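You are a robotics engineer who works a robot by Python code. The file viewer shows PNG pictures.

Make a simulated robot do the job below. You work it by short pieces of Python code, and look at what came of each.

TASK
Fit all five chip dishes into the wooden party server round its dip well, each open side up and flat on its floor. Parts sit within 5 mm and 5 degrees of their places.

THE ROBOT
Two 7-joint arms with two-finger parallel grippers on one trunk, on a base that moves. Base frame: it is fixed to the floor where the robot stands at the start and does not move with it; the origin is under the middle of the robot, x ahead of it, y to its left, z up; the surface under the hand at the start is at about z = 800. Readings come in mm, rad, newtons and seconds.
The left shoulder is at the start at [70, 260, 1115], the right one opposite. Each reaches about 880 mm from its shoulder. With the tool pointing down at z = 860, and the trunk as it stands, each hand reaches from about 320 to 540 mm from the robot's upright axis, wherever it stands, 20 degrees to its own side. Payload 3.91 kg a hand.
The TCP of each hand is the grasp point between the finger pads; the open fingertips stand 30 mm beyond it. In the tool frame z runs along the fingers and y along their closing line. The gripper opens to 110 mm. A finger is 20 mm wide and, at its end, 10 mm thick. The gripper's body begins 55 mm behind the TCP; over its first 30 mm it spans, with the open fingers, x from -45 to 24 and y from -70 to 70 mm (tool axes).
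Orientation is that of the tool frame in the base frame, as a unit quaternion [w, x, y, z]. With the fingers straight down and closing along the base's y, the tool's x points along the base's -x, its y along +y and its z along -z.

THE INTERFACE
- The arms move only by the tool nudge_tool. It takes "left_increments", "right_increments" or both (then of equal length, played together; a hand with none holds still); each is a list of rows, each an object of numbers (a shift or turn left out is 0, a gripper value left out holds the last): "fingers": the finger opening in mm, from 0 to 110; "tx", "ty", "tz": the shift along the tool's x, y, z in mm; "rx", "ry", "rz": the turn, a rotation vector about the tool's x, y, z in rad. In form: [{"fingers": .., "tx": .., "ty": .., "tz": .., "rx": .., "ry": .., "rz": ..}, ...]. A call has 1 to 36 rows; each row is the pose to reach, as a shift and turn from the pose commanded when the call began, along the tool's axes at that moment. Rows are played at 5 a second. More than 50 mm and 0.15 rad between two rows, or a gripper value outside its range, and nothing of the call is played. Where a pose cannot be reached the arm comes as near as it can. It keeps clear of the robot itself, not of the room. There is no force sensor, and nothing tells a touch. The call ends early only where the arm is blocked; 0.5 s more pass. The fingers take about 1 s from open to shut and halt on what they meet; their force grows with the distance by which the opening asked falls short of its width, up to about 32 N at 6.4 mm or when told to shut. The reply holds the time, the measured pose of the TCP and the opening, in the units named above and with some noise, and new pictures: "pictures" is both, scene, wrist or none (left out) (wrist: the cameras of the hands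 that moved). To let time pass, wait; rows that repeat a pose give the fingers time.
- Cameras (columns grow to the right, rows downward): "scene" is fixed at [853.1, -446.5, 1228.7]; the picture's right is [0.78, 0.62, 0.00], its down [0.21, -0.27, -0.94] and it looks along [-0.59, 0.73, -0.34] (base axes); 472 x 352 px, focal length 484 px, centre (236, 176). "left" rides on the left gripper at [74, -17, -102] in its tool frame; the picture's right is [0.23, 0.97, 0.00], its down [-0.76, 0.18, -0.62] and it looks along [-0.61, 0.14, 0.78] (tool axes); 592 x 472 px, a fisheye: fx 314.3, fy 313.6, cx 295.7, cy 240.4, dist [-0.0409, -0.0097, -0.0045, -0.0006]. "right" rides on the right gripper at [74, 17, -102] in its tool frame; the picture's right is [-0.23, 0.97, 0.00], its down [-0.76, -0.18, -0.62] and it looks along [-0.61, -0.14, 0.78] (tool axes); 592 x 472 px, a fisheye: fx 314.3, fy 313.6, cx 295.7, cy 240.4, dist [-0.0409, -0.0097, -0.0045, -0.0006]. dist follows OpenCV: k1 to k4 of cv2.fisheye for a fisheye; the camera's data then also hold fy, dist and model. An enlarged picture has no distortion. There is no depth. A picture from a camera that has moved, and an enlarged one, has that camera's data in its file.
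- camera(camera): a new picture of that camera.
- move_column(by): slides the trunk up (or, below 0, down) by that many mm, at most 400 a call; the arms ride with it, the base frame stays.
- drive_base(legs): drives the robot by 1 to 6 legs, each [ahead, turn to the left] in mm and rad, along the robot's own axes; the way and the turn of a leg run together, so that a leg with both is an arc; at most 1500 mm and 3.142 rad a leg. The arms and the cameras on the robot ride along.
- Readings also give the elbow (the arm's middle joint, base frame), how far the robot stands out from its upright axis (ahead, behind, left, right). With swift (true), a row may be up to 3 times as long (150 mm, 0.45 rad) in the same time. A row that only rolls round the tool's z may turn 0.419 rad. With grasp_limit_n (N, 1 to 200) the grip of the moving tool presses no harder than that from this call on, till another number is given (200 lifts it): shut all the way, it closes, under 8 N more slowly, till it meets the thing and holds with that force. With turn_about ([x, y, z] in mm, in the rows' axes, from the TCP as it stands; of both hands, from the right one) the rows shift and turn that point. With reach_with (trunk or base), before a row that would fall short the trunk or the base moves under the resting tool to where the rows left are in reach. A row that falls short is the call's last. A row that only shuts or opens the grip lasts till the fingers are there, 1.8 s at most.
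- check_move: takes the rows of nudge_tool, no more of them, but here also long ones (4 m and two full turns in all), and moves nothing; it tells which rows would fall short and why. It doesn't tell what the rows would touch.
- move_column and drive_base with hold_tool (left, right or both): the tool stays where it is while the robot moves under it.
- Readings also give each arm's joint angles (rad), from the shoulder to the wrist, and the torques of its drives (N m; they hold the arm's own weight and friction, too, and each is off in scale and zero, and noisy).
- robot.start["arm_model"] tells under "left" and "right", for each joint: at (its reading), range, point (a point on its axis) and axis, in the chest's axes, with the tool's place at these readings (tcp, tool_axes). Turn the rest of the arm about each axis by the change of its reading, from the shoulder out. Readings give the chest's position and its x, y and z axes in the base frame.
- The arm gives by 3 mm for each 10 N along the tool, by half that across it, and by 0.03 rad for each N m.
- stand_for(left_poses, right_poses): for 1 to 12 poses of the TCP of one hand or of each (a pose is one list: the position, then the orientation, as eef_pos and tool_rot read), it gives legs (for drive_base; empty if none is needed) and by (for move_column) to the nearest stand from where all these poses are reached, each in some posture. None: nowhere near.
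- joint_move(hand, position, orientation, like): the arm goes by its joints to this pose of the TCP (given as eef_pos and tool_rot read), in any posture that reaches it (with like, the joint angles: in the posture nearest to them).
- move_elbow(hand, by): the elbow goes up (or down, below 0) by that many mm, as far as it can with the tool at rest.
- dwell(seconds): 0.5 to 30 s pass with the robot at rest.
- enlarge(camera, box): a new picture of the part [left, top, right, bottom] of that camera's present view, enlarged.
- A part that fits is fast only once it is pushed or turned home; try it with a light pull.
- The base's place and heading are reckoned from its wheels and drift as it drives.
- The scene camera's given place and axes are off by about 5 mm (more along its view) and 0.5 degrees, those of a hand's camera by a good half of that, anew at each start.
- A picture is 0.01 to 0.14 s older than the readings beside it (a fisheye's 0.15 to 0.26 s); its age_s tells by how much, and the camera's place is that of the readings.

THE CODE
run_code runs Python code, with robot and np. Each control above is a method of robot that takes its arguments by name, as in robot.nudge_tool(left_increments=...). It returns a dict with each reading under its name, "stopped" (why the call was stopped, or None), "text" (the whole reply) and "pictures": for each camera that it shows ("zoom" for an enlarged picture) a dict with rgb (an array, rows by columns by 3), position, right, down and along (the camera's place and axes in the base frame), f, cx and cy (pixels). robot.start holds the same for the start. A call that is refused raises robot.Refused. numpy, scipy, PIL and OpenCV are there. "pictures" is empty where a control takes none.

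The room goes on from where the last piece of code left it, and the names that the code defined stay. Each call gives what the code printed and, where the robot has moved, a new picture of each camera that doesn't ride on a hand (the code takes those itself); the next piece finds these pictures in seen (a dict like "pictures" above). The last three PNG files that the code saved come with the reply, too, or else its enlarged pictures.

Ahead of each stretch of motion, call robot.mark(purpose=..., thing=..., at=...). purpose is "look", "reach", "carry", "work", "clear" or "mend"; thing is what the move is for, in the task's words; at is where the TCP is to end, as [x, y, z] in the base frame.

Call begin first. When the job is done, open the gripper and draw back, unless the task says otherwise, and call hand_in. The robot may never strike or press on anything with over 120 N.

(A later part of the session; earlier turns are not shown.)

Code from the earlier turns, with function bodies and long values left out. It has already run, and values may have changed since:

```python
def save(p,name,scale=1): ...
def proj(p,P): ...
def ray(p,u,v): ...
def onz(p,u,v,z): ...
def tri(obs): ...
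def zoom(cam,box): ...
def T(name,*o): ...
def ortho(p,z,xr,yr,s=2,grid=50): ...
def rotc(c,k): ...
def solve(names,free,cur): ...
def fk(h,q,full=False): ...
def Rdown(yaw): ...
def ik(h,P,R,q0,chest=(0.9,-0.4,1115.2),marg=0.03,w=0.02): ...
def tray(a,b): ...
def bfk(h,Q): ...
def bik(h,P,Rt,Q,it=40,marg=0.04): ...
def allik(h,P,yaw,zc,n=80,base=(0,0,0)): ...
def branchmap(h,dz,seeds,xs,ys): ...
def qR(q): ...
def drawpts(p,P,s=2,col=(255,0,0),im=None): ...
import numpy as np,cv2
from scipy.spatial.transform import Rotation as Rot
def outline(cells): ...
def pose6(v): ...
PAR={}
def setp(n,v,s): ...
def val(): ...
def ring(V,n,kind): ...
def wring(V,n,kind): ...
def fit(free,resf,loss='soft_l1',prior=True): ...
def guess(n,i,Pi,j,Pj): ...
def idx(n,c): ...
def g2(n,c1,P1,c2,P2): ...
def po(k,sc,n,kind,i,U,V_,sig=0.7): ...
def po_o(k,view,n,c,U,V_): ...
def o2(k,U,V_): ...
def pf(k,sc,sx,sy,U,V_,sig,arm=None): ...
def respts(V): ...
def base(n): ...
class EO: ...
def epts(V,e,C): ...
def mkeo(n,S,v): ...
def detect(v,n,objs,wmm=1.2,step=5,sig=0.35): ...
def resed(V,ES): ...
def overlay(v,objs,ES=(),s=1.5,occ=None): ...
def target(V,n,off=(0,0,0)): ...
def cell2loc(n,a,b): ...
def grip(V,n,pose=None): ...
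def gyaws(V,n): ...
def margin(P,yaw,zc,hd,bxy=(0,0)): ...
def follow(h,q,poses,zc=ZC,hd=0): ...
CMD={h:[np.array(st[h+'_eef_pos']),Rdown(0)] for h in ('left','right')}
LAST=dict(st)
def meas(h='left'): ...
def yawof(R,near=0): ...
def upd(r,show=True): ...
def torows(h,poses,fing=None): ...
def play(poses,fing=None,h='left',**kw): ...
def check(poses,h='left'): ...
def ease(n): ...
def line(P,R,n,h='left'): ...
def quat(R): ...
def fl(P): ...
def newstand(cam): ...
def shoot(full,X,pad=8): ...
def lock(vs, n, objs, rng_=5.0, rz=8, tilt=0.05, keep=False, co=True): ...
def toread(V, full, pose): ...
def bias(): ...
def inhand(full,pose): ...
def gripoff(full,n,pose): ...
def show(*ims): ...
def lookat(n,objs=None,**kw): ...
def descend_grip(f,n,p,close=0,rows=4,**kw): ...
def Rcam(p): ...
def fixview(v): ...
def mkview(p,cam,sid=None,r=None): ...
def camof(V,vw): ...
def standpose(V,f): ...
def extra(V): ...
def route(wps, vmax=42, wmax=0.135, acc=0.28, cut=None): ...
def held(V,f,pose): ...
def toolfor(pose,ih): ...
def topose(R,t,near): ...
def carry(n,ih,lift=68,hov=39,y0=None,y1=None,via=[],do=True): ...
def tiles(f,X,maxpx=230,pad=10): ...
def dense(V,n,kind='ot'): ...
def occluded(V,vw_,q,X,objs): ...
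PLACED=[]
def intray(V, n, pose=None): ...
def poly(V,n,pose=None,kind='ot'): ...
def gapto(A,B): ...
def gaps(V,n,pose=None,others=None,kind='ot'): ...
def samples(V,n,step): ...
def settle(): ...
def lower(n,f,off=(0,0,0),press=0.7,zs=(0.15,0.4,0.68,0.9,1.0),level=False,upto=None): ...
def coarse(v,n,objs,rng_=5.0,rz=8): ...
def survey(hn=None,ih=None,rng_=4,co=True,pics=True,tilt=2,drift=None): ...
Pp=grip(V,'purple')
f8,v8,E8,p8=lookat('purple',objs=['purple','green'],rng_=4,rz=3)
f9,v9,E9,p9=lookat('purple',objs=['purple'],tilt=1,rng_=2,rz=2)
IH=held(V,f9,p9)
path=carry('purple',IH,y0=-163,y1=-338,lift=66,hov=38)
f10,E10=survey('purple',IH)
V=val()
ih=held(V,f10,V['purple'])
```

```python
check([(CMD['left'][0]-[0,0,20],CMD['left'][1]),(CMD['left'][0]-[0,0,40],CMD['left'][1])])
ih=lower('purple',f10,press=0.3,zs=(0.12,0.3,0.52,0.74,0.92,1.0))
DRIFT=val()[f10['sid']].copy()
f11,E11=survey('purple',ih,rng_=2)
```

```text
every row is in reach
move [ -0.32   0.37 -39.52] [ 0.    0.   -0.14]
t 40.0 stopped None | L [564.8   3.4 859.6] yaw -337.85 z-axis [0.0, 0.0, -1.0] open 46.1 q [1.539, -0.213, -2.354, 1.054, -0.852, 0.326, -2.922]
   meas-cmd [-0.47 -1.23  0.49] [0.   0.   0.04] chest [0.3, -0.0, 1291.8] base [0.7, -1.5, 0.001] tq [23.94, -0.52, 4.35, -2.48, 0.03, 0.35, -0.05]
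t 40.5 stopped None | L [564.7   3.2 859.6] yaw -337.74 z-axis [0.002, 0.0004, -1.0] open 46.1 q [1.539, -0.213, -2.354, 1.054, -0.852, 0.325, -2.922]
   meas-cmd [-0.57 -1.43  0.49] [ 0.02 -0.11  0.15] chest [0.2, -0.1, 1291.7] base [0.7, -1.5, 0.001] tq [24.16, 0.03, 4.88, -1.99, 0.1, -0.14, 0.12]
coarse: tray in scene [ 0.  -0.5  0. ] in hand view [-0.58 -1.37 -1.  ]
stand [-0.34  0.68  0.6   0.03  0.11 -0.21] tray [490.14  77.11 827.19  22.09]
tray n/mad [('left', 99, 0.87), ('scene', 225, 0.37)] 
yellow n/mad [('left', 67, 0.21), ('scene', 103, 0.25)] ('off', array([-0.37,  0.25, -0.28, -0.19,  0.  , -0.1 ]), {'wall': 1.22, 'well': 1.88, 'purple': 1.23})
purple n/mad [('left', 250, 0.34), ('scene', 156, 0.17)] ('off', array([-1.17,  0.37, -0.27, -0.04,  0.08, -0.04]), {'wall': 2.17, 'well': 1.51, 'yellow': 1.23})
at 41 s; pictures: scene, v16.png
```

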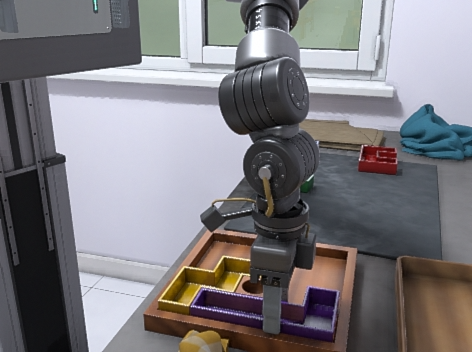

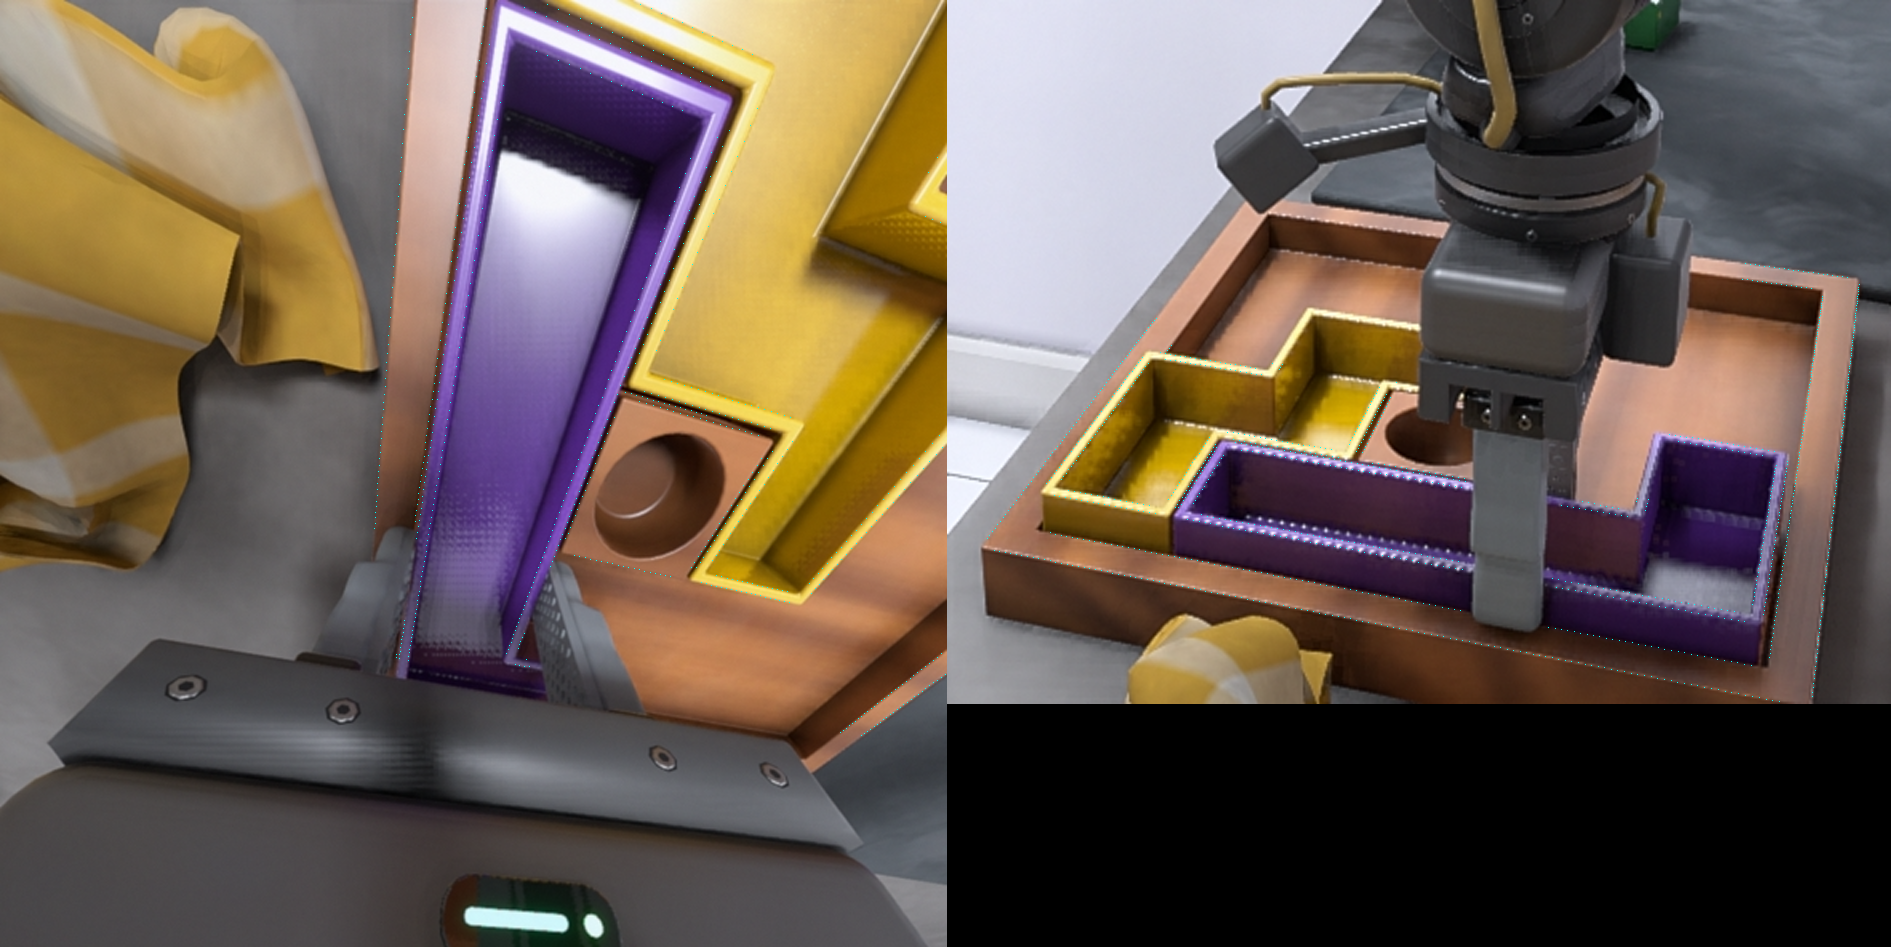

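```python
def slide(n,to=(0,0,0)):
    V=val();o=intray(V,n);Rt,_=pose6(V['tray']);d=Rt@[to[0]-o[0],to[1]-o[1],0]
    P0,R0=CMD['left'];R1=Rot.from_euler('z',(to[2]-o[3])*0.8,degrees=True).as_matrix()@R0
    robot.mark(purpose='carry',thing=n+' chip dish',at=fl(P0+d));PAR[n][0][:3]+=d
    play([(P0+d,R1)])
slide('purple',(0.7,-0.3,0))
P0,R0=CMD['left']
robot.mark(purpose='clear',thing='purple chip dish',at=fl(P0+[0,0,50]))
play([(P0,R0)],[62])
play(line(P0+[0,0,50],R0,3));PLACED.append('purple');settle()
f12,E12=survey(rng_=3)
```

```text
t 41.2 stopped None | L [567.2   4.  860. ] yaw -337.74 z-axis [0.002, 0.0004, -1.0] open 46.1 q [1.539, -0.215, -2.358, 1.042, -0.852, 0.333, -2.927]
   meas-cmd [-0.06 -0.71  0.89] [ 0.02 -0.11  0.13] chest [0.3, -0.1, 1291.7] base [0.7, -1.5, 0.001] tq [24.33, -0.1, 4.35, -2.04, -0.38, 0.05, 0.12]
t 41.8 stopped None | L [567.1   4.6 858.3] yaw -337.74 z-axis [0.002, 0.0004, -1.0] open 62.2 q [1.536, -0.215, -2.36, 1.04, -0.85, 0.333, -2.929]
   meas-cmd [-0.16 -0.11 -0.81] [ 0.02 -0.11  0.13] chest [0.6, -0.1, 1291.7] base [0.7, -1.5, 0.001] tq [24.19, -0.8, 4.37, -2.53, -0.09, 0.13, 0.07]
t 42.8 stopped None | L [568.7   4.1 908.8] yaw -337.74 z-axis [0.002, 0.0004, -1.0] open 62.2 q [1.644, -0.185, -2.306, 1.15, -0.89, 0.349, -2.892]
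   meas-cmd [ 1.44 -0.61 -0.31] [ 0.02 -0.11  0.13] chest [0.3, -0.0, 1291.7] base [0.7, -1.5, 0.001] tq [25.21, 1.76, 4.75, -2.35, -0.22, 0.08, 0.04]
t 43.3 stopped None | L [569.1   4.6 909. ] yaw -337.74 z-axis [0.002, 0.0004, -1.0] open 62.2 q [1.644, -0.183, -2.306, 1.15, -0.892, 0.351, -2.892]
   meas-cmd [ 1.84 -0.11 -0.11] [ 0.02 -0.11  0.13] chest [0.4, -0.0, 1291.7] base [0.7, -1.5, 0.001] tq [23.87, 0.07, 4.74, -2.45, -0.09, -0.03, 0.13]
coarse: tray in scene [ 0.5 -0.5  0. ] in hand view [0.5 0.  0. ]
stand [-1.25 -0.13 -1.11 -0.05  0.32  0.  ] tray [490.19  77.07 827.18  22.14]
tray n/mad [('left', 210, 0.66), ('scene', 295, 0.4)] 
yellow n/mad [('left', 113, 0.13), ('scene', 168, 0.22)] ('off', array([-0.3 ,  0.02, -0.13, -0.14, -0.1 , -0.01]), {'wall': 1.37, 'well': 1.75, 'purple': 1.89})
purple n/mad [('left', 221, 0.23), ('scene', 186, 0.14)] ('off', array([ 0.95,  0.08, -0.27,  0.07,  0.09, -0.01]), {'wall': 0.89, 'well': 1.87, 'yellow': 1.89})
at 43 s; pictures: scene, v17.png
```

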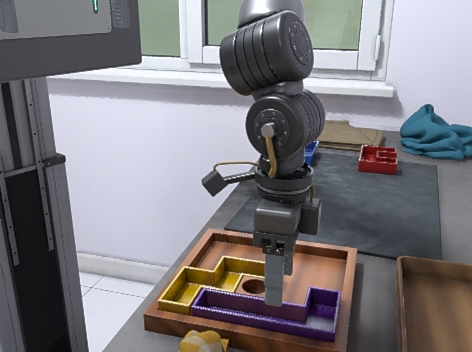

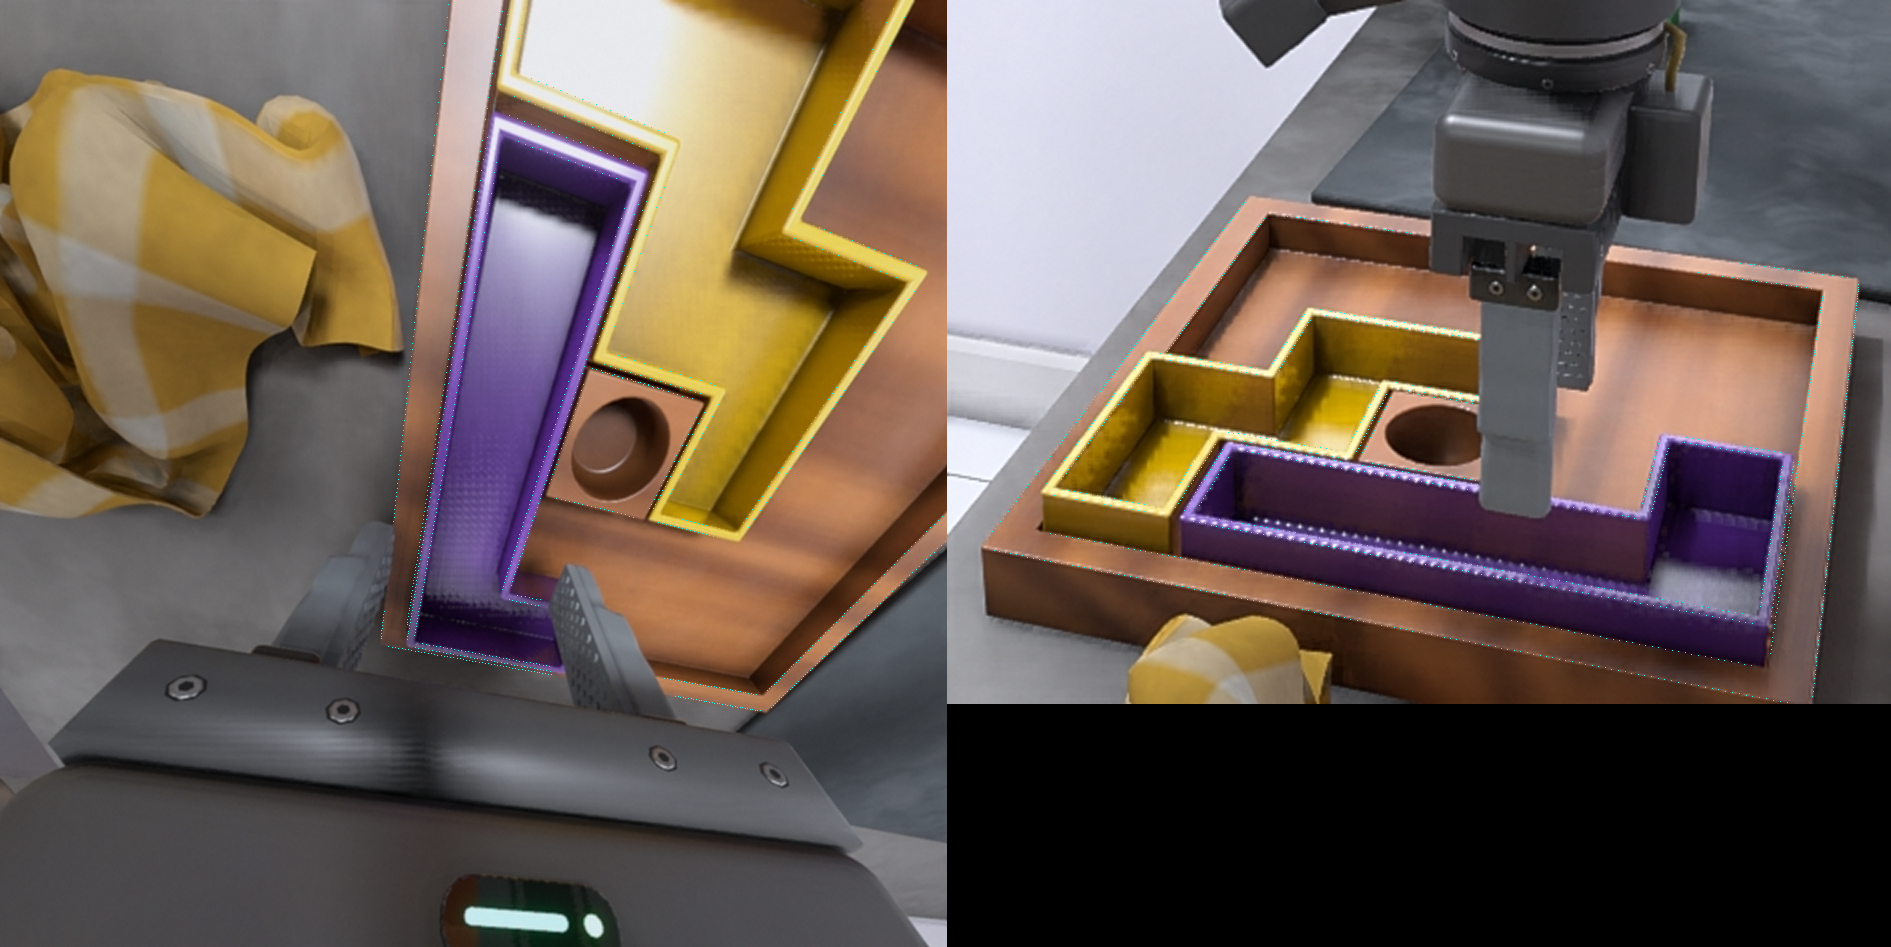

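```python
V=val();Pg=grip(V,'green');yg0,yg1=gyaws(V,'green')
robot.mark(purpose='reach',thing='green chip dish',at=fl(Pg))
b0=np.array(LAST['robot x, y, heading']);r=robot.drive_base(legs=[[0,0.245]]);b1=np.array(r['robot x, y, heading']);print(r['text'])
Rb=Rot.from_euler('z',b1[2]-b0[2]).as_matrix()
for h in CMD: CMD[h]=[Rb@(CMD[h][0]-np.r_[b0[:2],0])+np.r_[b1[:2],0],Rb@CMD[h][1]]
upd(r)
P0,R0=CMD['left'];yc=yawof(R0,-325)
path=route([np.r_[P0,yc],np.r_[Pg[:2]*0.5+P0[:2]*0.5+[25,25],912,(yc+yg0)/2],np.r_[Pg[:2],906,yg0],np.r_[Pg[:2],885,yg0]],cut=[(150,120),(60,18)]);check(path);print(len(path),Pg,yg0)
P1=grip(V,'green',target(V,'green'))
check(path[::3]+[(Pg,Rdown(yg0))]+[(Pg+(P1-Pg)*s+[0,0,66],Rdown(yg0+(yg1-yg0)*s)) for s in np.linspace(0,1,5)]+[(P1,Rdown(yg1))])
```

```text
time_s: 45.0
left_eef_pos: [550.1, 145.4, 908.1]
left_tool_rot: [0.0, -0.314, 0.949, 0.0]
left_opening: 62.2
left_joint angles: [1.642, -0.185, -2.307, 1.148, -0.89, 0.351, -2.892]
left_joint torques: [24.45, 0.69, 5.19, -1.94, -0.1, -0.04, 0.09]
left_elbow: [381.8, 266.8, 1296.7]
right_eef_pos: [423.5, -45.8, 1229.0]
right_tool_rot: [0.0, -0.055, 0.999, -0.001]
right_opening: 110.1
right_joint angles: [2.33, 0.422, -1.817, 2.192, -1.216, 0.602, -2.78]
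right_joint torques: [15.8, -1.18, 5.87, -3.58, 0.12, 0.11, 0.18]
right_elbow: [418.0, -294.4, 1531.3]
trunk travel left (down, up): [-802.0, 138.0]
robot x, y, heading: [-0.9, 2.5, 0.25]
stands out: [616.0, 284.0, 327.0, 455.0]
chest position: [0.5, 1.0, 1290.8]
chest axes: [[0.969, 0.2469, -0.0002], [-0.2469, 0.969, -0.0005], [0.0, 0.0006, 1.0]]
t 45.0 stopped None | L [550.1 145.4 908.1] yaw -323.38 z-axis [0.0, 0.0, -1.0] open 62.2 q [1.642, -0.185, -2.307, 1.148, -0.89, 0.351, -2.892]
   meas-cmd [ 3.44 -2.74 -1.01] [0.   0.   0.21] chest [0.5, 1.0, 1290.8] base [-0.9, 2.5, 0.25] tq [24.45, 0.69, 5.19, -1.94, -0.1, -0.04, 0.09]
every row is in reach
15 [265.75 498.32 847.22] -256.51251028856916
every row is in reach
at 45 s; pictures: scene
```

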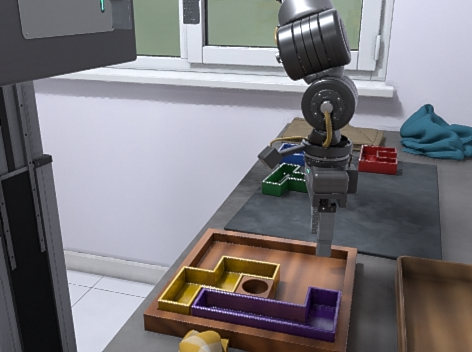

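```python
CMD['left']=[meas()[0]-[1.0,0.2,-0.5],Rdown(-323.5)]
P0,R0=CMD['left'];yc=-323.5
path=route([np.r_[P0,yc],np.r_[Pg[:2]*0.5+P0[:2]*0.5+[25,25],912,(yc+yg0)/2],np.r_[Pg[:2],906,yg0],np.r_[Pg[:2],885,yg0]],cut=[(150,120),(60,18)])
play(path,[76]*len(path));settle()
f13,v13,E13,p13=lookat('green',objs=['green','blue'],rng_=6,rz=2)
```

```text
t 48.4 stopped None | L [264.1 497.1 884.7] yaw -256.44 z-axis [-0.0003, 0.0028, -1.0] open 76.3 q [1.578, 1.08, -2.18, 2.047, -1.021, -0.262, -2.264]
   meas-cmd [-1.65 -1.22 -0.3 ] [0.16 0.02 0.07] chest [-0.1, 0.9, 1289.8] base [-0.9, 2.5, 0.25] tq [15.6, -0.64, 6.05, 1.79, -0.13, -0.07, 0.1]
t 48.9 stopped None | L [264.3 497.1 884.8] yaw -256.44 z-axis [-0.0003, 0.0028, -1.0] open 76.3 q [1.578, 1.08, -2.18, 2.046, -1.021, -0.262, -2.264]
   meas-cmd [-1.45 -1.22 -0.2 ] [0.16 0.02 0.07] chest [-0.2, 0.8, 1289.8] base [-0.9, 2.4, 0.25] tq [14.48, -0.33, 5.99, 1.88, -0.01, 0.01, 0.07]
lock green [285.04 413.1  839.38  13.7    0.01   0.02] shift [-1.42  1.14  0.15  0.21  0.02  0.02] sd [0.09 0.09 0.19 0.07 0.05 0.05] n 139 mad 0.23
grip point in tool frame, yaw error (array([-2.21, -0.18, 37.4 ]), np.float64(-0.17878494681357893))
at 49 s; pictures: scene, v18.png
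```

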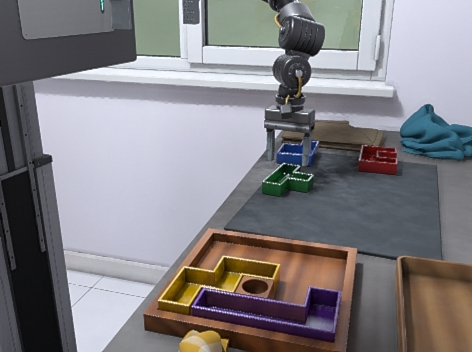

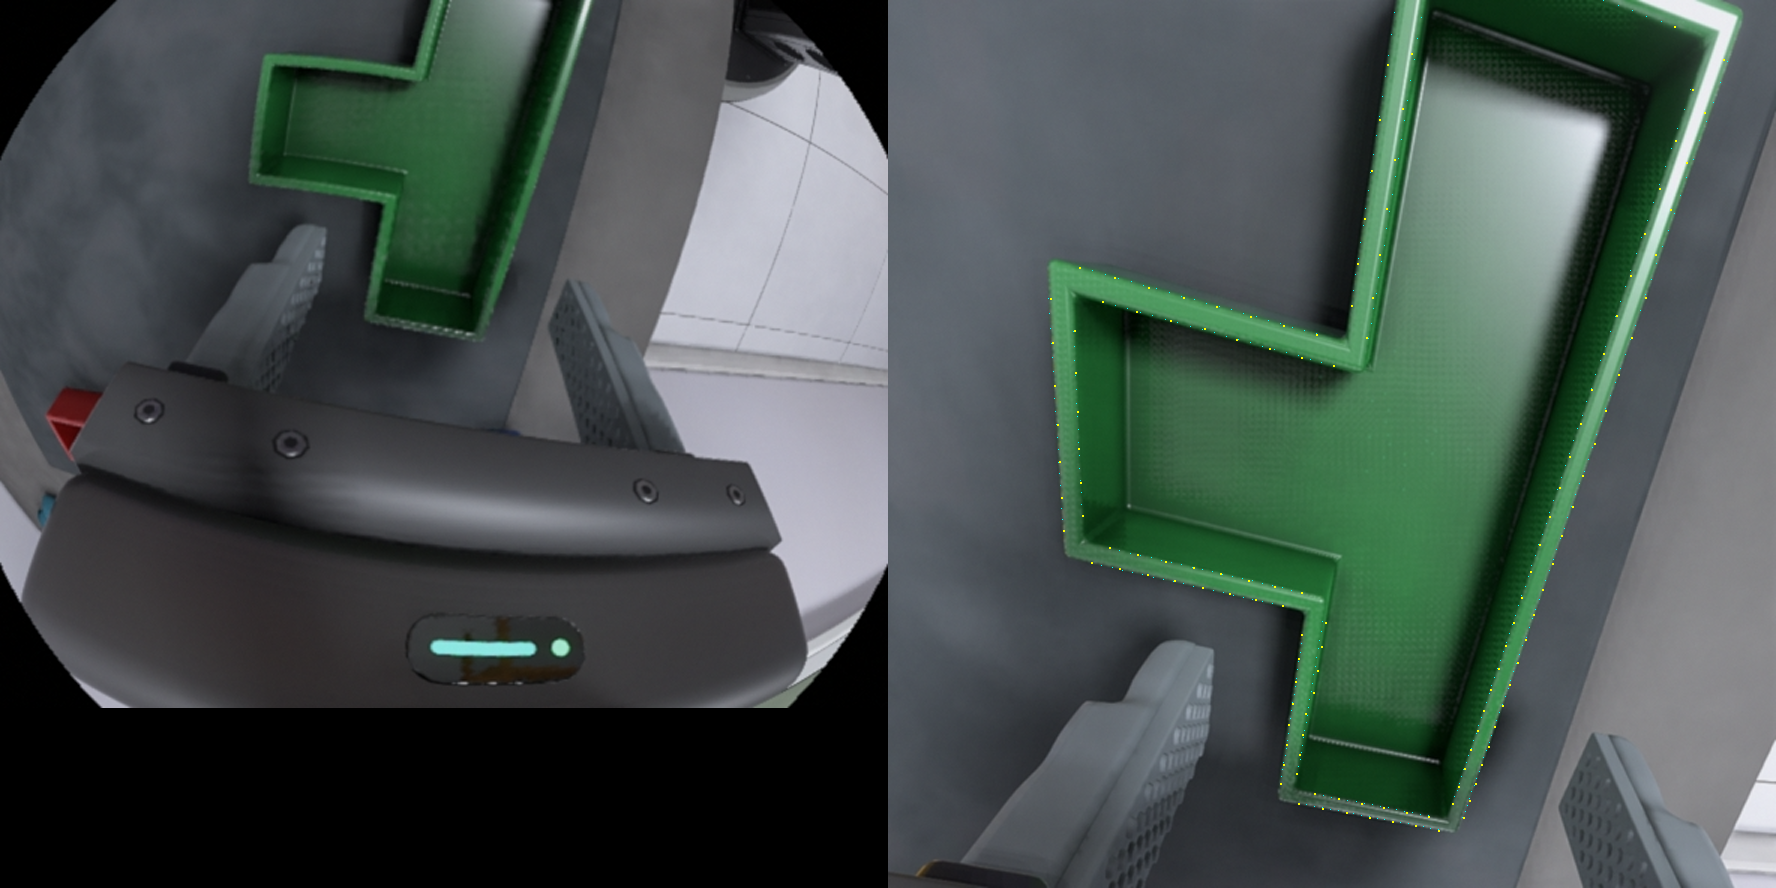

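```python
descend_grip(f13,'green',p13,rows=4);settle()
f14,v14,E14,p14=lookat('green',objs=['green'],tilt=1,rng_=2,rz=2)
V=val();IH=held(V,f14,p14);print(IH[1])
path=carry('green',IH,y0=-256,y1=-248,lift=68,hov=40)
```

```text
t 50.1 stopped None | L [264.1 499.3 846.8] yaw -256.44 z-axis [-0.0003, 0.0028, -1.0] open 76.3 q [1.449, 1.063, -2.14, 1.958, -0.953, -0.297, -2.337]
   meas-cmd [-1.35 -1.29 -0.81] [ 0.16  0.02 -0.11] chest [-0.1, 0.8, 1289.6] base [-0.9, 2.5, 0.25] tq [14.9, 2.2, 5.7, 1.97, 0.04, -0.08, 0.09]
t 51.5 stopped None | L [264.6 498.9 846.6] yaw -256.19 z-axis [0.0012, 0.0016, -1.0] open 46.3 q [1.447, 1.061, -2.136, 1.957, -0.953, -0.295, -2.332]
   meas-cmd [-0.85 -1.69 -1.01] [ 0.09 -0.07  0.14] chest [-0.2, 0.6, 1289.6] base [-0.9, 2.5, 0.25] tq [15.07, 2.51, 5.87, 1.86, 0.06, -0.15, 0.14]
t 52.0 stopped None | L [265.5 499.  846.2] yaw -256.19 z-axis [0.0012, 0.0016, -1.0] open 46.3 q [1.447, 1.061, -2.136, 1.957, -0.953, -0.297, -2.332]
   meas-cmd [ 0.05 -1.59 -1.41] [ 0.09 -0.07  0.14] chest [-0.1, 0.7, 1289.6] base [-0.9, 2.5, 0.25] tq [15.3, 1.42, 5.88, 1.5, -0.27, 0.11, 0.2]
lock green [286.84 411.23 838.3   13.63   0.21   0.32] shift [ 1.8  -1.87 -1.09 -0.07  0.19  0.31] sd [0.12 0.1  0.33 0.09 0.19 0.28] n 126 mad 0.28
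grip point in tool frame, yaw error (array([ 1.55, -0.09, -0.42]), np.float64(0.28832529238229654))
[90.34  0.41  7.68]
16 rows [518.6  134.36 848.76] -256.33372534175555 -247.56563075253393
every row is in reach
at 52 s; pictures: scene, v19.png
```

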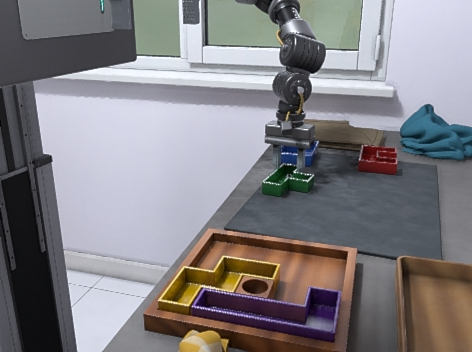

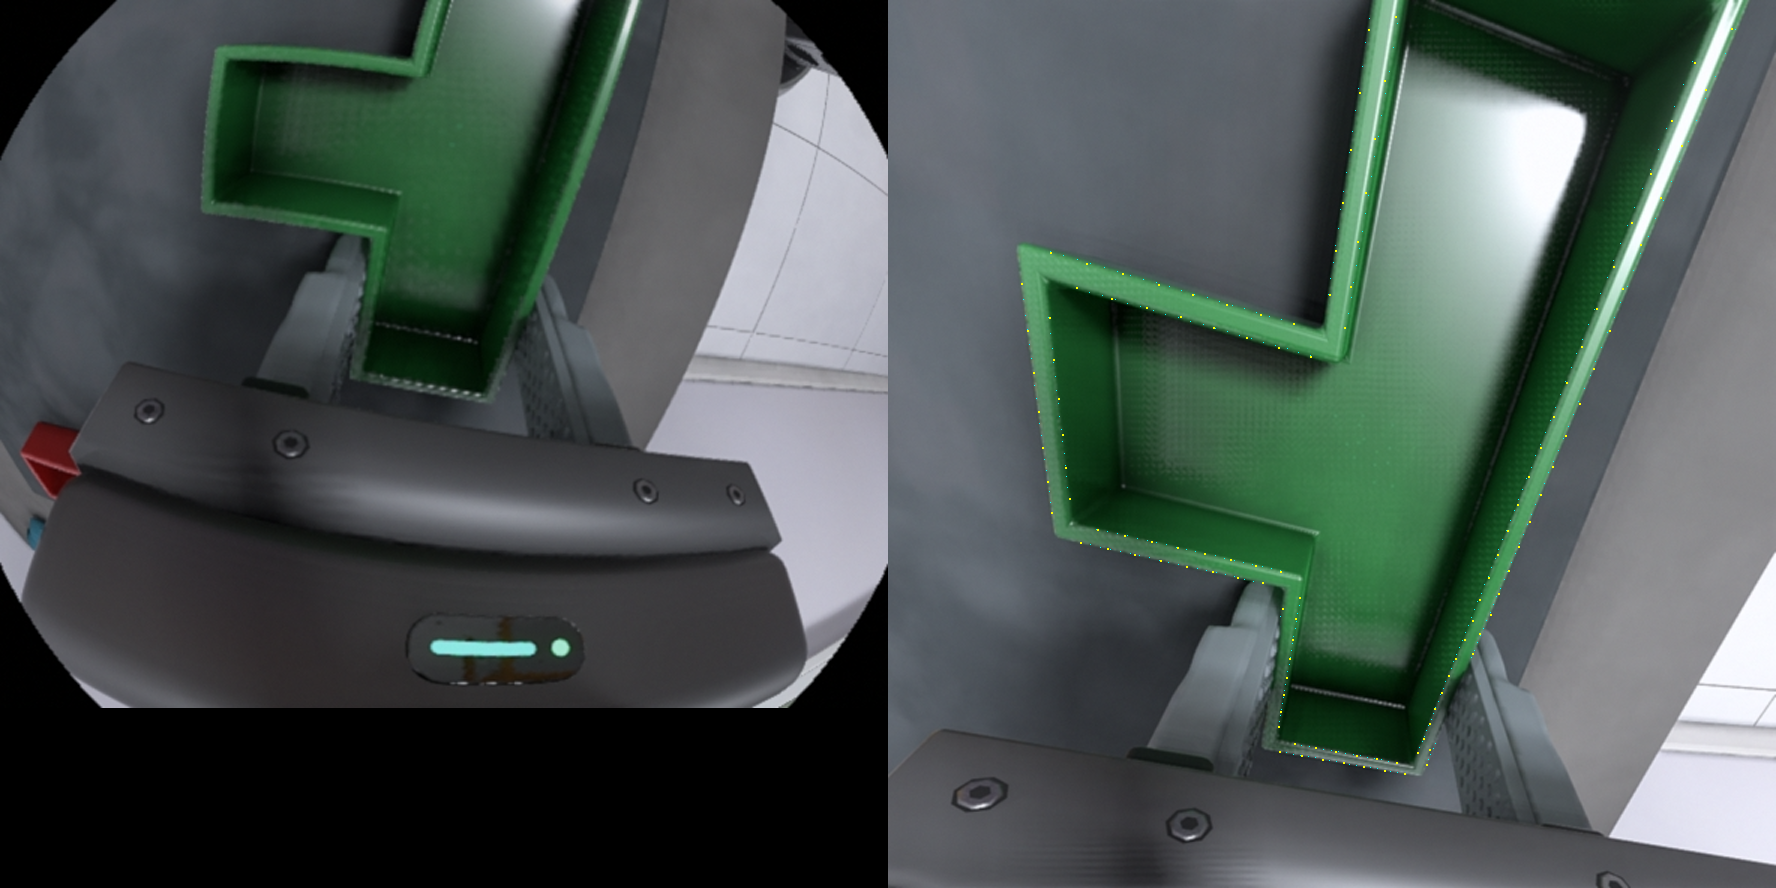

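```python
robot.mark(purpose='carry',thing='green chip dish',at=fl(toolfor(target(V,'green'),IH)[0]))
play(path);settle()
DRIFT=np.zeros(6)
f15,E15=survey('green',IH,rng_=5)
V=val();ih=held(V,f15,V['green']);print(ih[1],IH[1],np.degrees(Rot.from_matrix(ih[0]@IH[0].T).as_rotvec()))
```

```text
t 55.7 stopped None | L [517.  131.5 887.1] yaw -247.67 z-axis [-0.0039, -0.0022, -1.0] open 46.3 q [1.454, -0.087, -1.955, 1.178, -1.182, 0.035, -1.707]
   meas-cmd [-1.6  -2.86 -1.66] [-0.13  0.22 -0.1 ] chest [0.6, 0.1, 1296.8] base [-0.9, 2.5, 0.25] tq [24.29, -0.39, 7.28, 0.1, 0.11, -0.12, 0.16]
t 56.2 stopped None | L [517.5 131.7 887.3] yaw -247.67 z-axis [-0.0028, -0.0005, -1.0] open 46.3 q [1.456, -0.089, -1.955, 1.176, -1.182, 0.037, -1.709]
   meas-cmd [-1.1  -2.66 -1.46] [-0.03  0.16 -0.1 ] chest [0.7, -0.0, 1296.8] base [-0.9, 2.5, 0.25] tq [25.12, -1.36, 7.4, 0.25, 0.01, 0.02, 0.12]
coarse: tray in scene [0. 0. 0.] in hand view [1. 0. 0.]
stand [-0.64  0.45  0.01 -0.1  -0.07 -0.26] tray [490.36  76.96 827.35  22.15]
tray n/mad [('left', 100, 0.38), ('scene', 361, 0.37)] 
yellow n/mad [('left', 95, 0.3), ('scene', 190, 0.26)] ('off', array([-0.78,  0.71, -0.67, -0.1 , -0.1 , -0.08]), {'wall': 0.93, 'well': 2.5, 'purple': 2.22, 'green': -0.24})
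purple n/mad [('left', 33, 0.14), ('scene', 213, 0.17)] ('off', array([ 0.72,  0.32, -0.66, -0.03, -0.03,  0.02]), {'wall': 1.11, 'well': 1.54, 'yellow': 2.22, 'green': -0.17})
green n/mad [('left', 305, 0.22), ('scene', 119, 0.37)] ('off', array([-2.9 , -1.52, 38.58, -0.29, -0.14,  0.35]), {'wall': 4.57, 'well': -1.26, 'yellow': -0.24, 'purple': -0.17})
[90.52  0.48  7.41] [90.34  0.41  7.68] [0.2  0.06 0.06]
at 56 s; pictures: scene, v20.png
```

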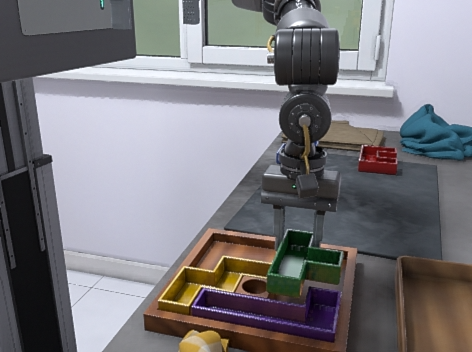

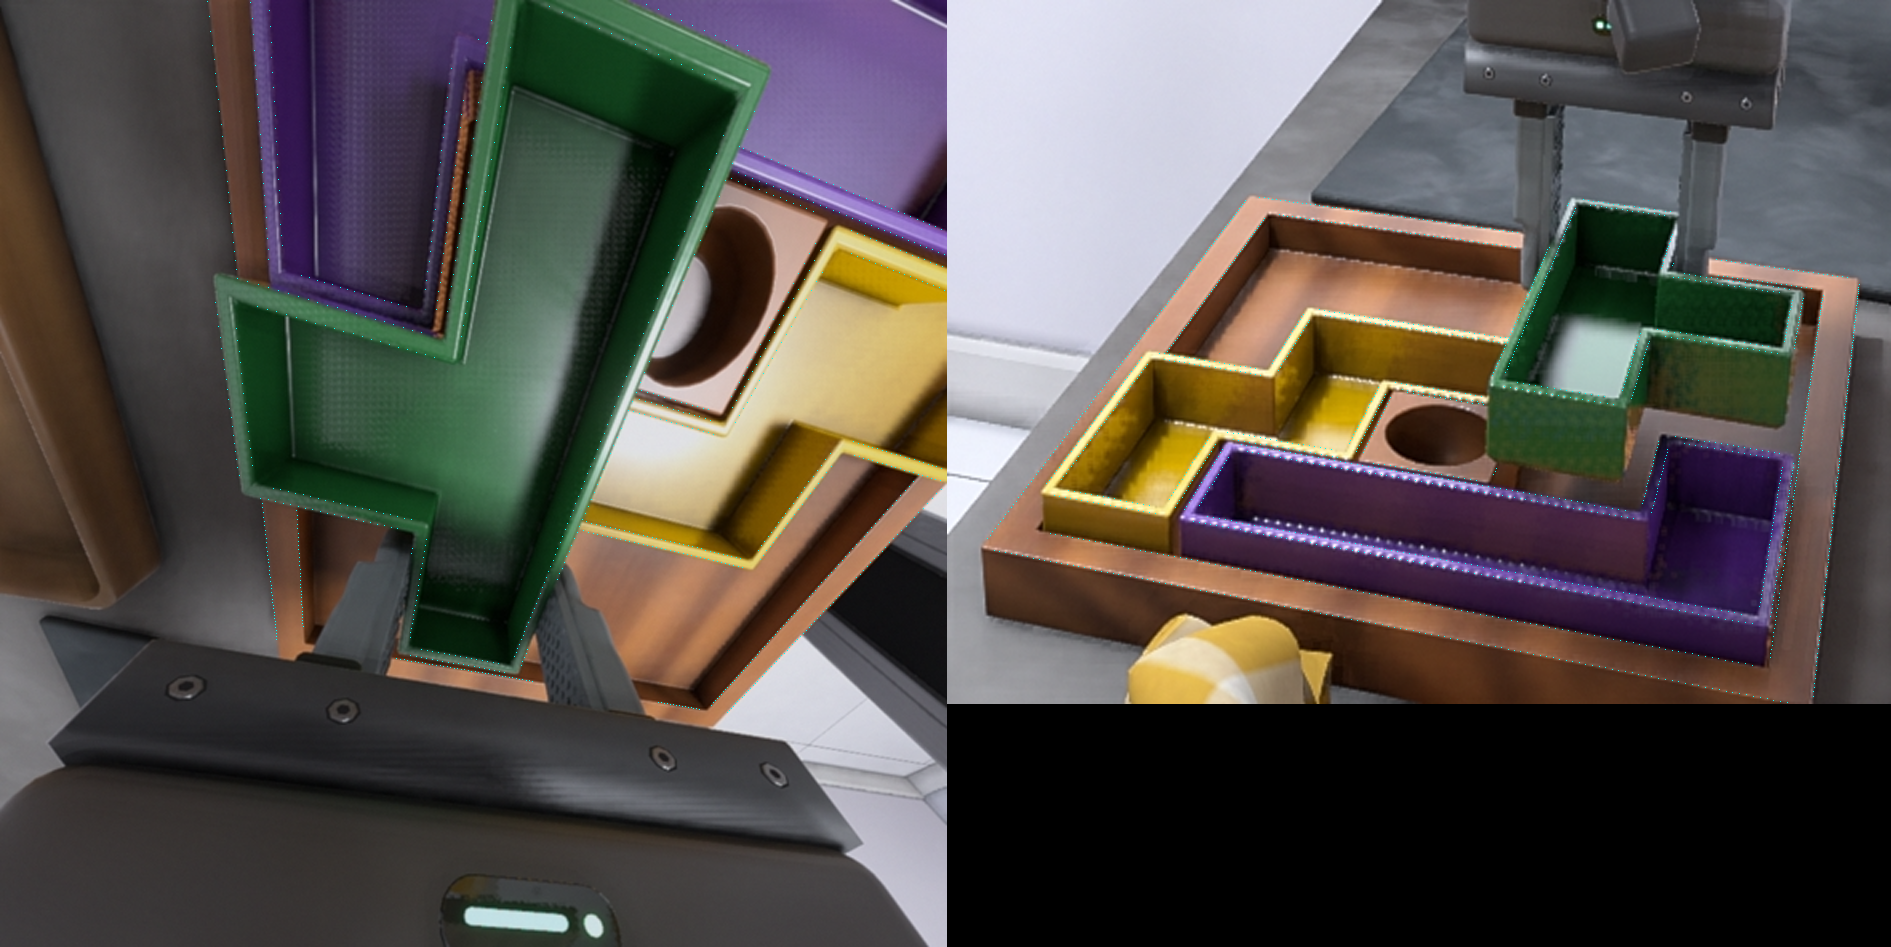

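```python
ih=lower('green',f15,off=(0.8,0.1,0),press=0.3,zs=(0.05,0.17,0.38,0.64,0.88,1.0))
DRIFT=val()[f15['sid']].copy()
f16,E16=survey('green',ih,rng_=2)
```

```text
move [  2.64   2.75 -38.88] [0.   0.   0.29]
t 57.9 stopped None | L [520.4 134.5 849.7] yaw -247.25 z-axis [-0.0061, 0.0017, -1.0] open 46.3 q [1.388, -0.119, -2.004, 1.063, -1.127, 0.037, -1.766]
   meas-cmd [-0.83 -2.61 -0.18] [0.09 0.35 0.02] chest [0.5, -0.2, 1296.8] base [-0.9, 2.4, 0.25] tq [25.3, -2.05, 6.07, -0.46, 0.05, -0.12, 0.09]
t 58.4 stopped None | L [520.4 134.6 849.8] yaw -247.32 z-axis [-0.0061, 0.0017, -1.0] open 46.3 q [1.388, -0.117, -2.004, 1.063, -1.127, 0.038, -1.766]
   meas-cmd [-0.83 -2.51 -0.08] [ 0.1   0.35 -0.04] chest [0.6, -0.2, 1296.8] base [-0.9, 2.5, 0.25] tq [25.05, -1.35, 5.99, -0.78, -0.09, -0.12, 0.12]
coarse: tray in scene [0. 0. 0.] in hand view [-0.49  0.01  1.  ]
stand [-0.59  0.83 -0.68 -0.07 -0.22 -0.23] tray [490.31  76.94 827.32  22.12]
tray n/mad [('left', 63, 0.1), ('scene', 379, 0.42)] 
yellow n/mad [('left', 90, 0.15), ('scene', 203, 0.23)] ('off', array([-0.78,  0.87, -0.8 , -0.  , -0.05,  0.01]), {'wall': 1.1, 'well': 2.68, 'purple': 2.42, 'green': 4.1})
purple n/mad [('left', 31, 0.11), ('scene', 209, 0.15)] ('off', array([ 0.87,  0.53, -0.72,  0.14,  0.05,  0.09]), {'wall': 0.9, 'well': 1.42, 'yellow': 2.42, 'green': 0.92})
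green n/mad [('left', 305, 0.34), ('scene', 115, 0.3)] ('off', array([ 1.48,  0.69, -0.1 ,  0.25,  0.17,  0.18]), {'wall': 0.25, 'well': 3.54, 'yellow': 4.1, 'purple': 0.92})
at 58 s; pictures: scene, v21.png
```

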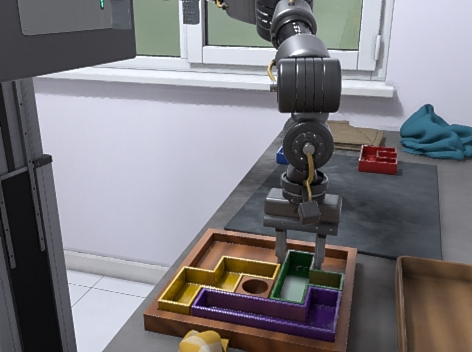

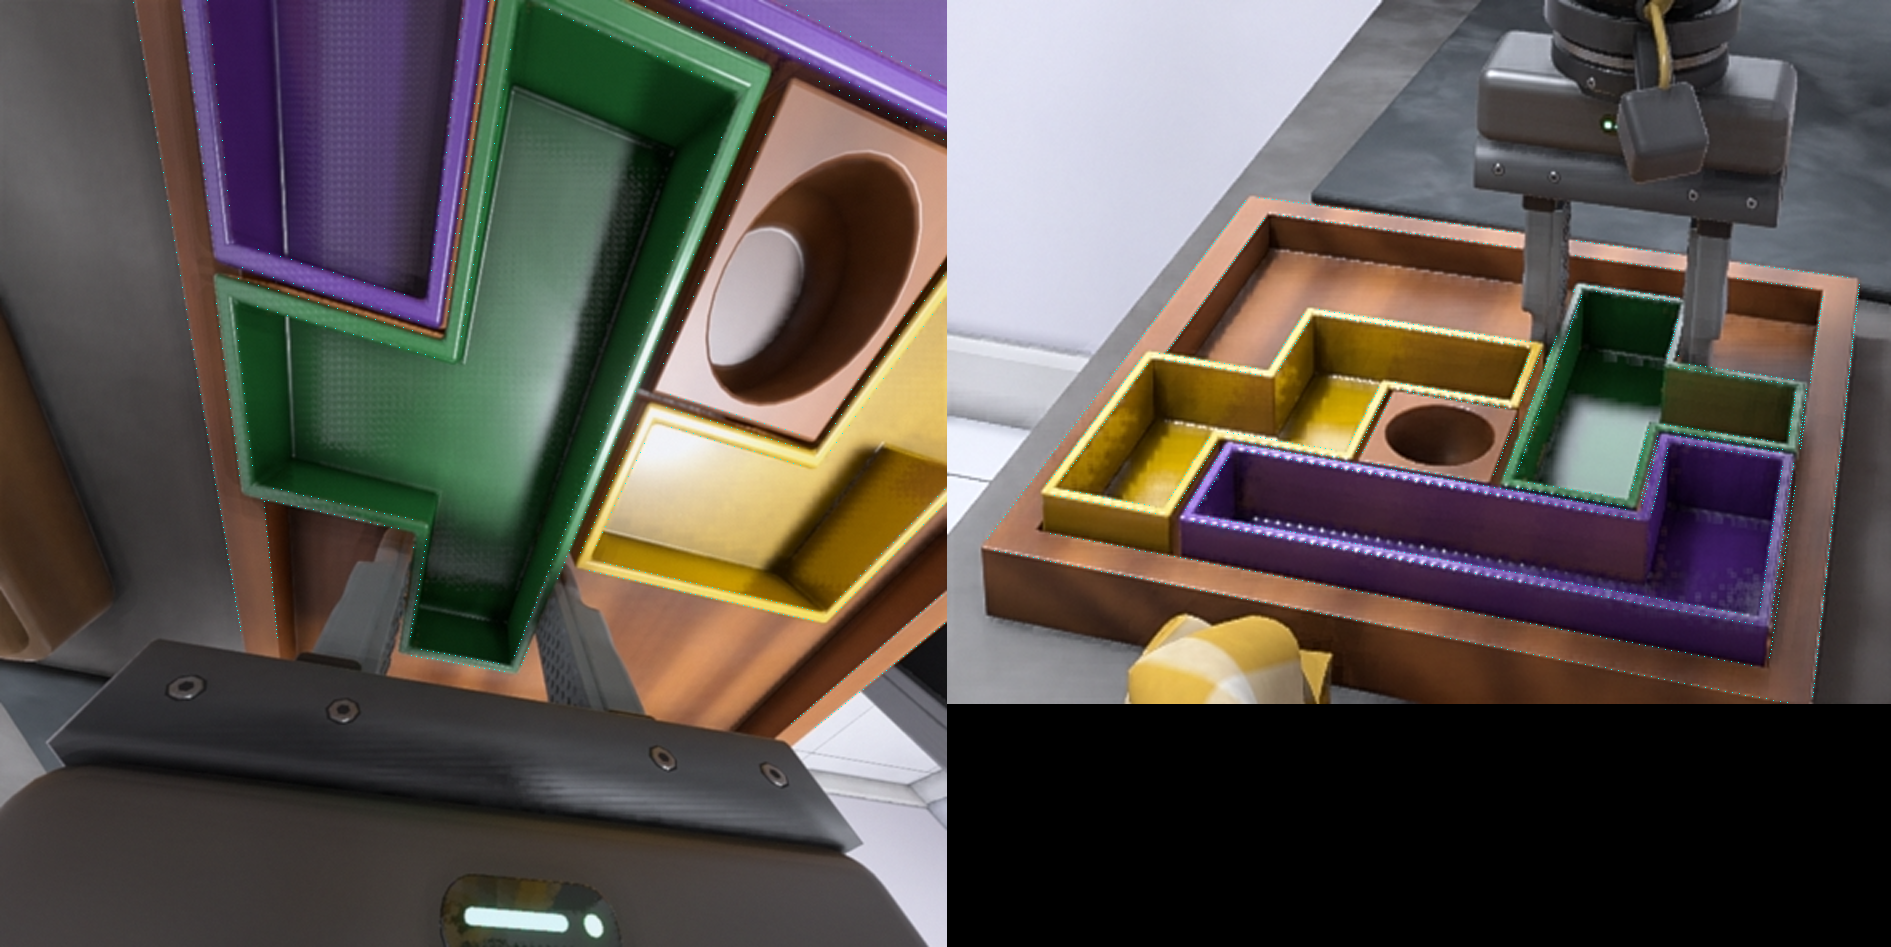

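```python
CMD['left'][0]=CMD['left'][0]  # unchanged
V=val();o=intray(V,'green');Rt,_=pose6(V['tray']);d=Rt@[-o[0],0.1-o[1],-0.4]
P0,R0=CMD['left'];R1=Rot.from_euler('z',-0.15,degrees=True).as_matrix()@R0
robot.mark(purpose='carry',thing='green chip dish',at=fl(P0+d));PAR['green'][0][:3]+=d
play([(P0+d,R1)])
P0,R0=CMD['left'];yc=yawof(R0,-247);V=val()
Pb=grip(V,'blue');yb0,yb1=gyaws(V,'blue');print(Pb,yb0,yb1)
Pc=Pb+[0,1,0]
path=route([np.r_[P0,yc],np.r_[P0+[0,0,58],yc],np.r_[390,440,912,(yc+yb0)/2],np.r_[Pc[:2],906,yb0],np.r_[Pc[:2],885,yb0]],cut=[(22,35),(150,120),(60,18)]);check(path);print(len(path))
P1=grip(V,'blue',target(V,'blue'))
check(path[2::4]+[(Pb,Rdown(yb0))]+[(np.r_[(1-s)**2*Pb[:2]+2*s*(1-s)*np.array([380,430])+s*s*P1[:2],925],Rdown(yb0+(yb1-yb0)*s)) for s in np.linspace(0,1,9)]+[(P1,Rdown(yb1))])
```

```text
t 58.9 stopped None | L [520.1 134.2 849.4] yaw -247.16 z-axis [-0.0017, 0.0011, -1.0] open 46.3 q [1.386, -0.117, -2.002, 1.068, -1.126, 0.03, -1.759]
   meas-cmd [ 0.02 -1.81 -0.08] [0.06 0.1  0.26] chest [0.6, -0.2, 1296.8] base [-0.9, 2.5, 0.25] tq [23.51, -1.22, 6.47, 0.34, -0.08, 0.09, 0.12]
[195.72 659.74 858.27] -68.33026536978781 -247.88409228666922
every row is in reach
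28
every row is in reach
at 59 s; pictures: scene
```

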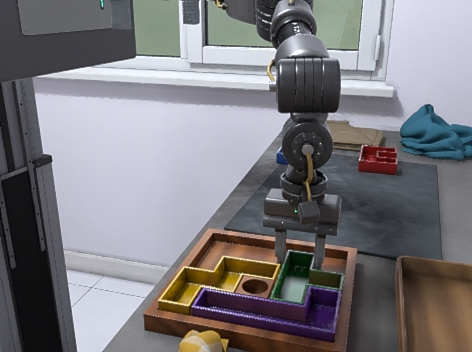

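```python
robot.mark(purpose='clear',thing='green chip dish',at=fl(CMD['left'][0]+[0,0,55]))
play([tuple(CMD['left'])],[62]);PLACED.append('green')
robot.mark(purpose='reach',thing='blue chip dish',at=fl(Pb))
play(path,[62 if i<4 else 110 for i in range(len(path))]);settle()
f17,v17,E17,p17=lookat('blue',objs=['blue'],rng_=6,rz=2)
```

```text
t 59.7 stopped None | L [519.1 136.7 848.7] yaw -247.16 z-axis [-0.0017, 0.0011, -1.0] open 62.0 q [1.386, -0.117, -2.002, 1.07, -1.126, 0.028, -1.758]
   meas-cmd [-0.98  0.69 -0.78] [0.06 0.1  0.26] chest [0.6, -0.3, 1296.8] base [-0.9, 2.5, 0.25] tq [23.84, -1.74, 5.85, -0.31, -0.15, 0.01, 0.04]
t 65.8 stopped None | L [195.6 659.8 884.6] yaw -68.40 z-axis [-0.0017, 0.0011, -1.0] open 109.9 q [1.269, 1.414, -1.785, 1.679, -1.066, -0.099, 0.372]
   meas-cmd [-0.12 -0.94 -0.4 ] [ 0.06  0.09 -0.07] chest [0.7, -1.3, 1298.3] base [-0.9, 2.5, 0.25] tq [10.52, 5.12, 6.65, 0.74, -0.03, -0.15, 0.17]
t 66.3 stopped None | L [195.6 659.6 884.6] yaw -68.49 z-axis [0.0, 0.0, -1.0] open 109.9 q [1.269, 1.414, -1.785, 1.681, -1.066, -0.099, 0.372]
   meas-cmd [-0.12 -1.14 -0.4 ] [ 0.    0.   -0.16] chest [0.7, -1.2, 1298.3] base [-0.9, 2.4, 0.25] tq [11.18, 6.21, 6.88, 0.87, -0.12, 0.01, 0.12]
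lock blue [186.52 611.8  839.89  22.02  -0.01  -0.01] shift [-1.97 -1.16  0.63  0.35 -0.02  0.  ] sd [0.09 0.08 0.13 0.07 0.05 0.05] n 160 mad 0.22
grip point in tool frame, yaw error (array([-0.13, -2.31, 25.72]), np.float64(-0.44048843730239184))
at 66 s; pictures: scene, v22.png
```

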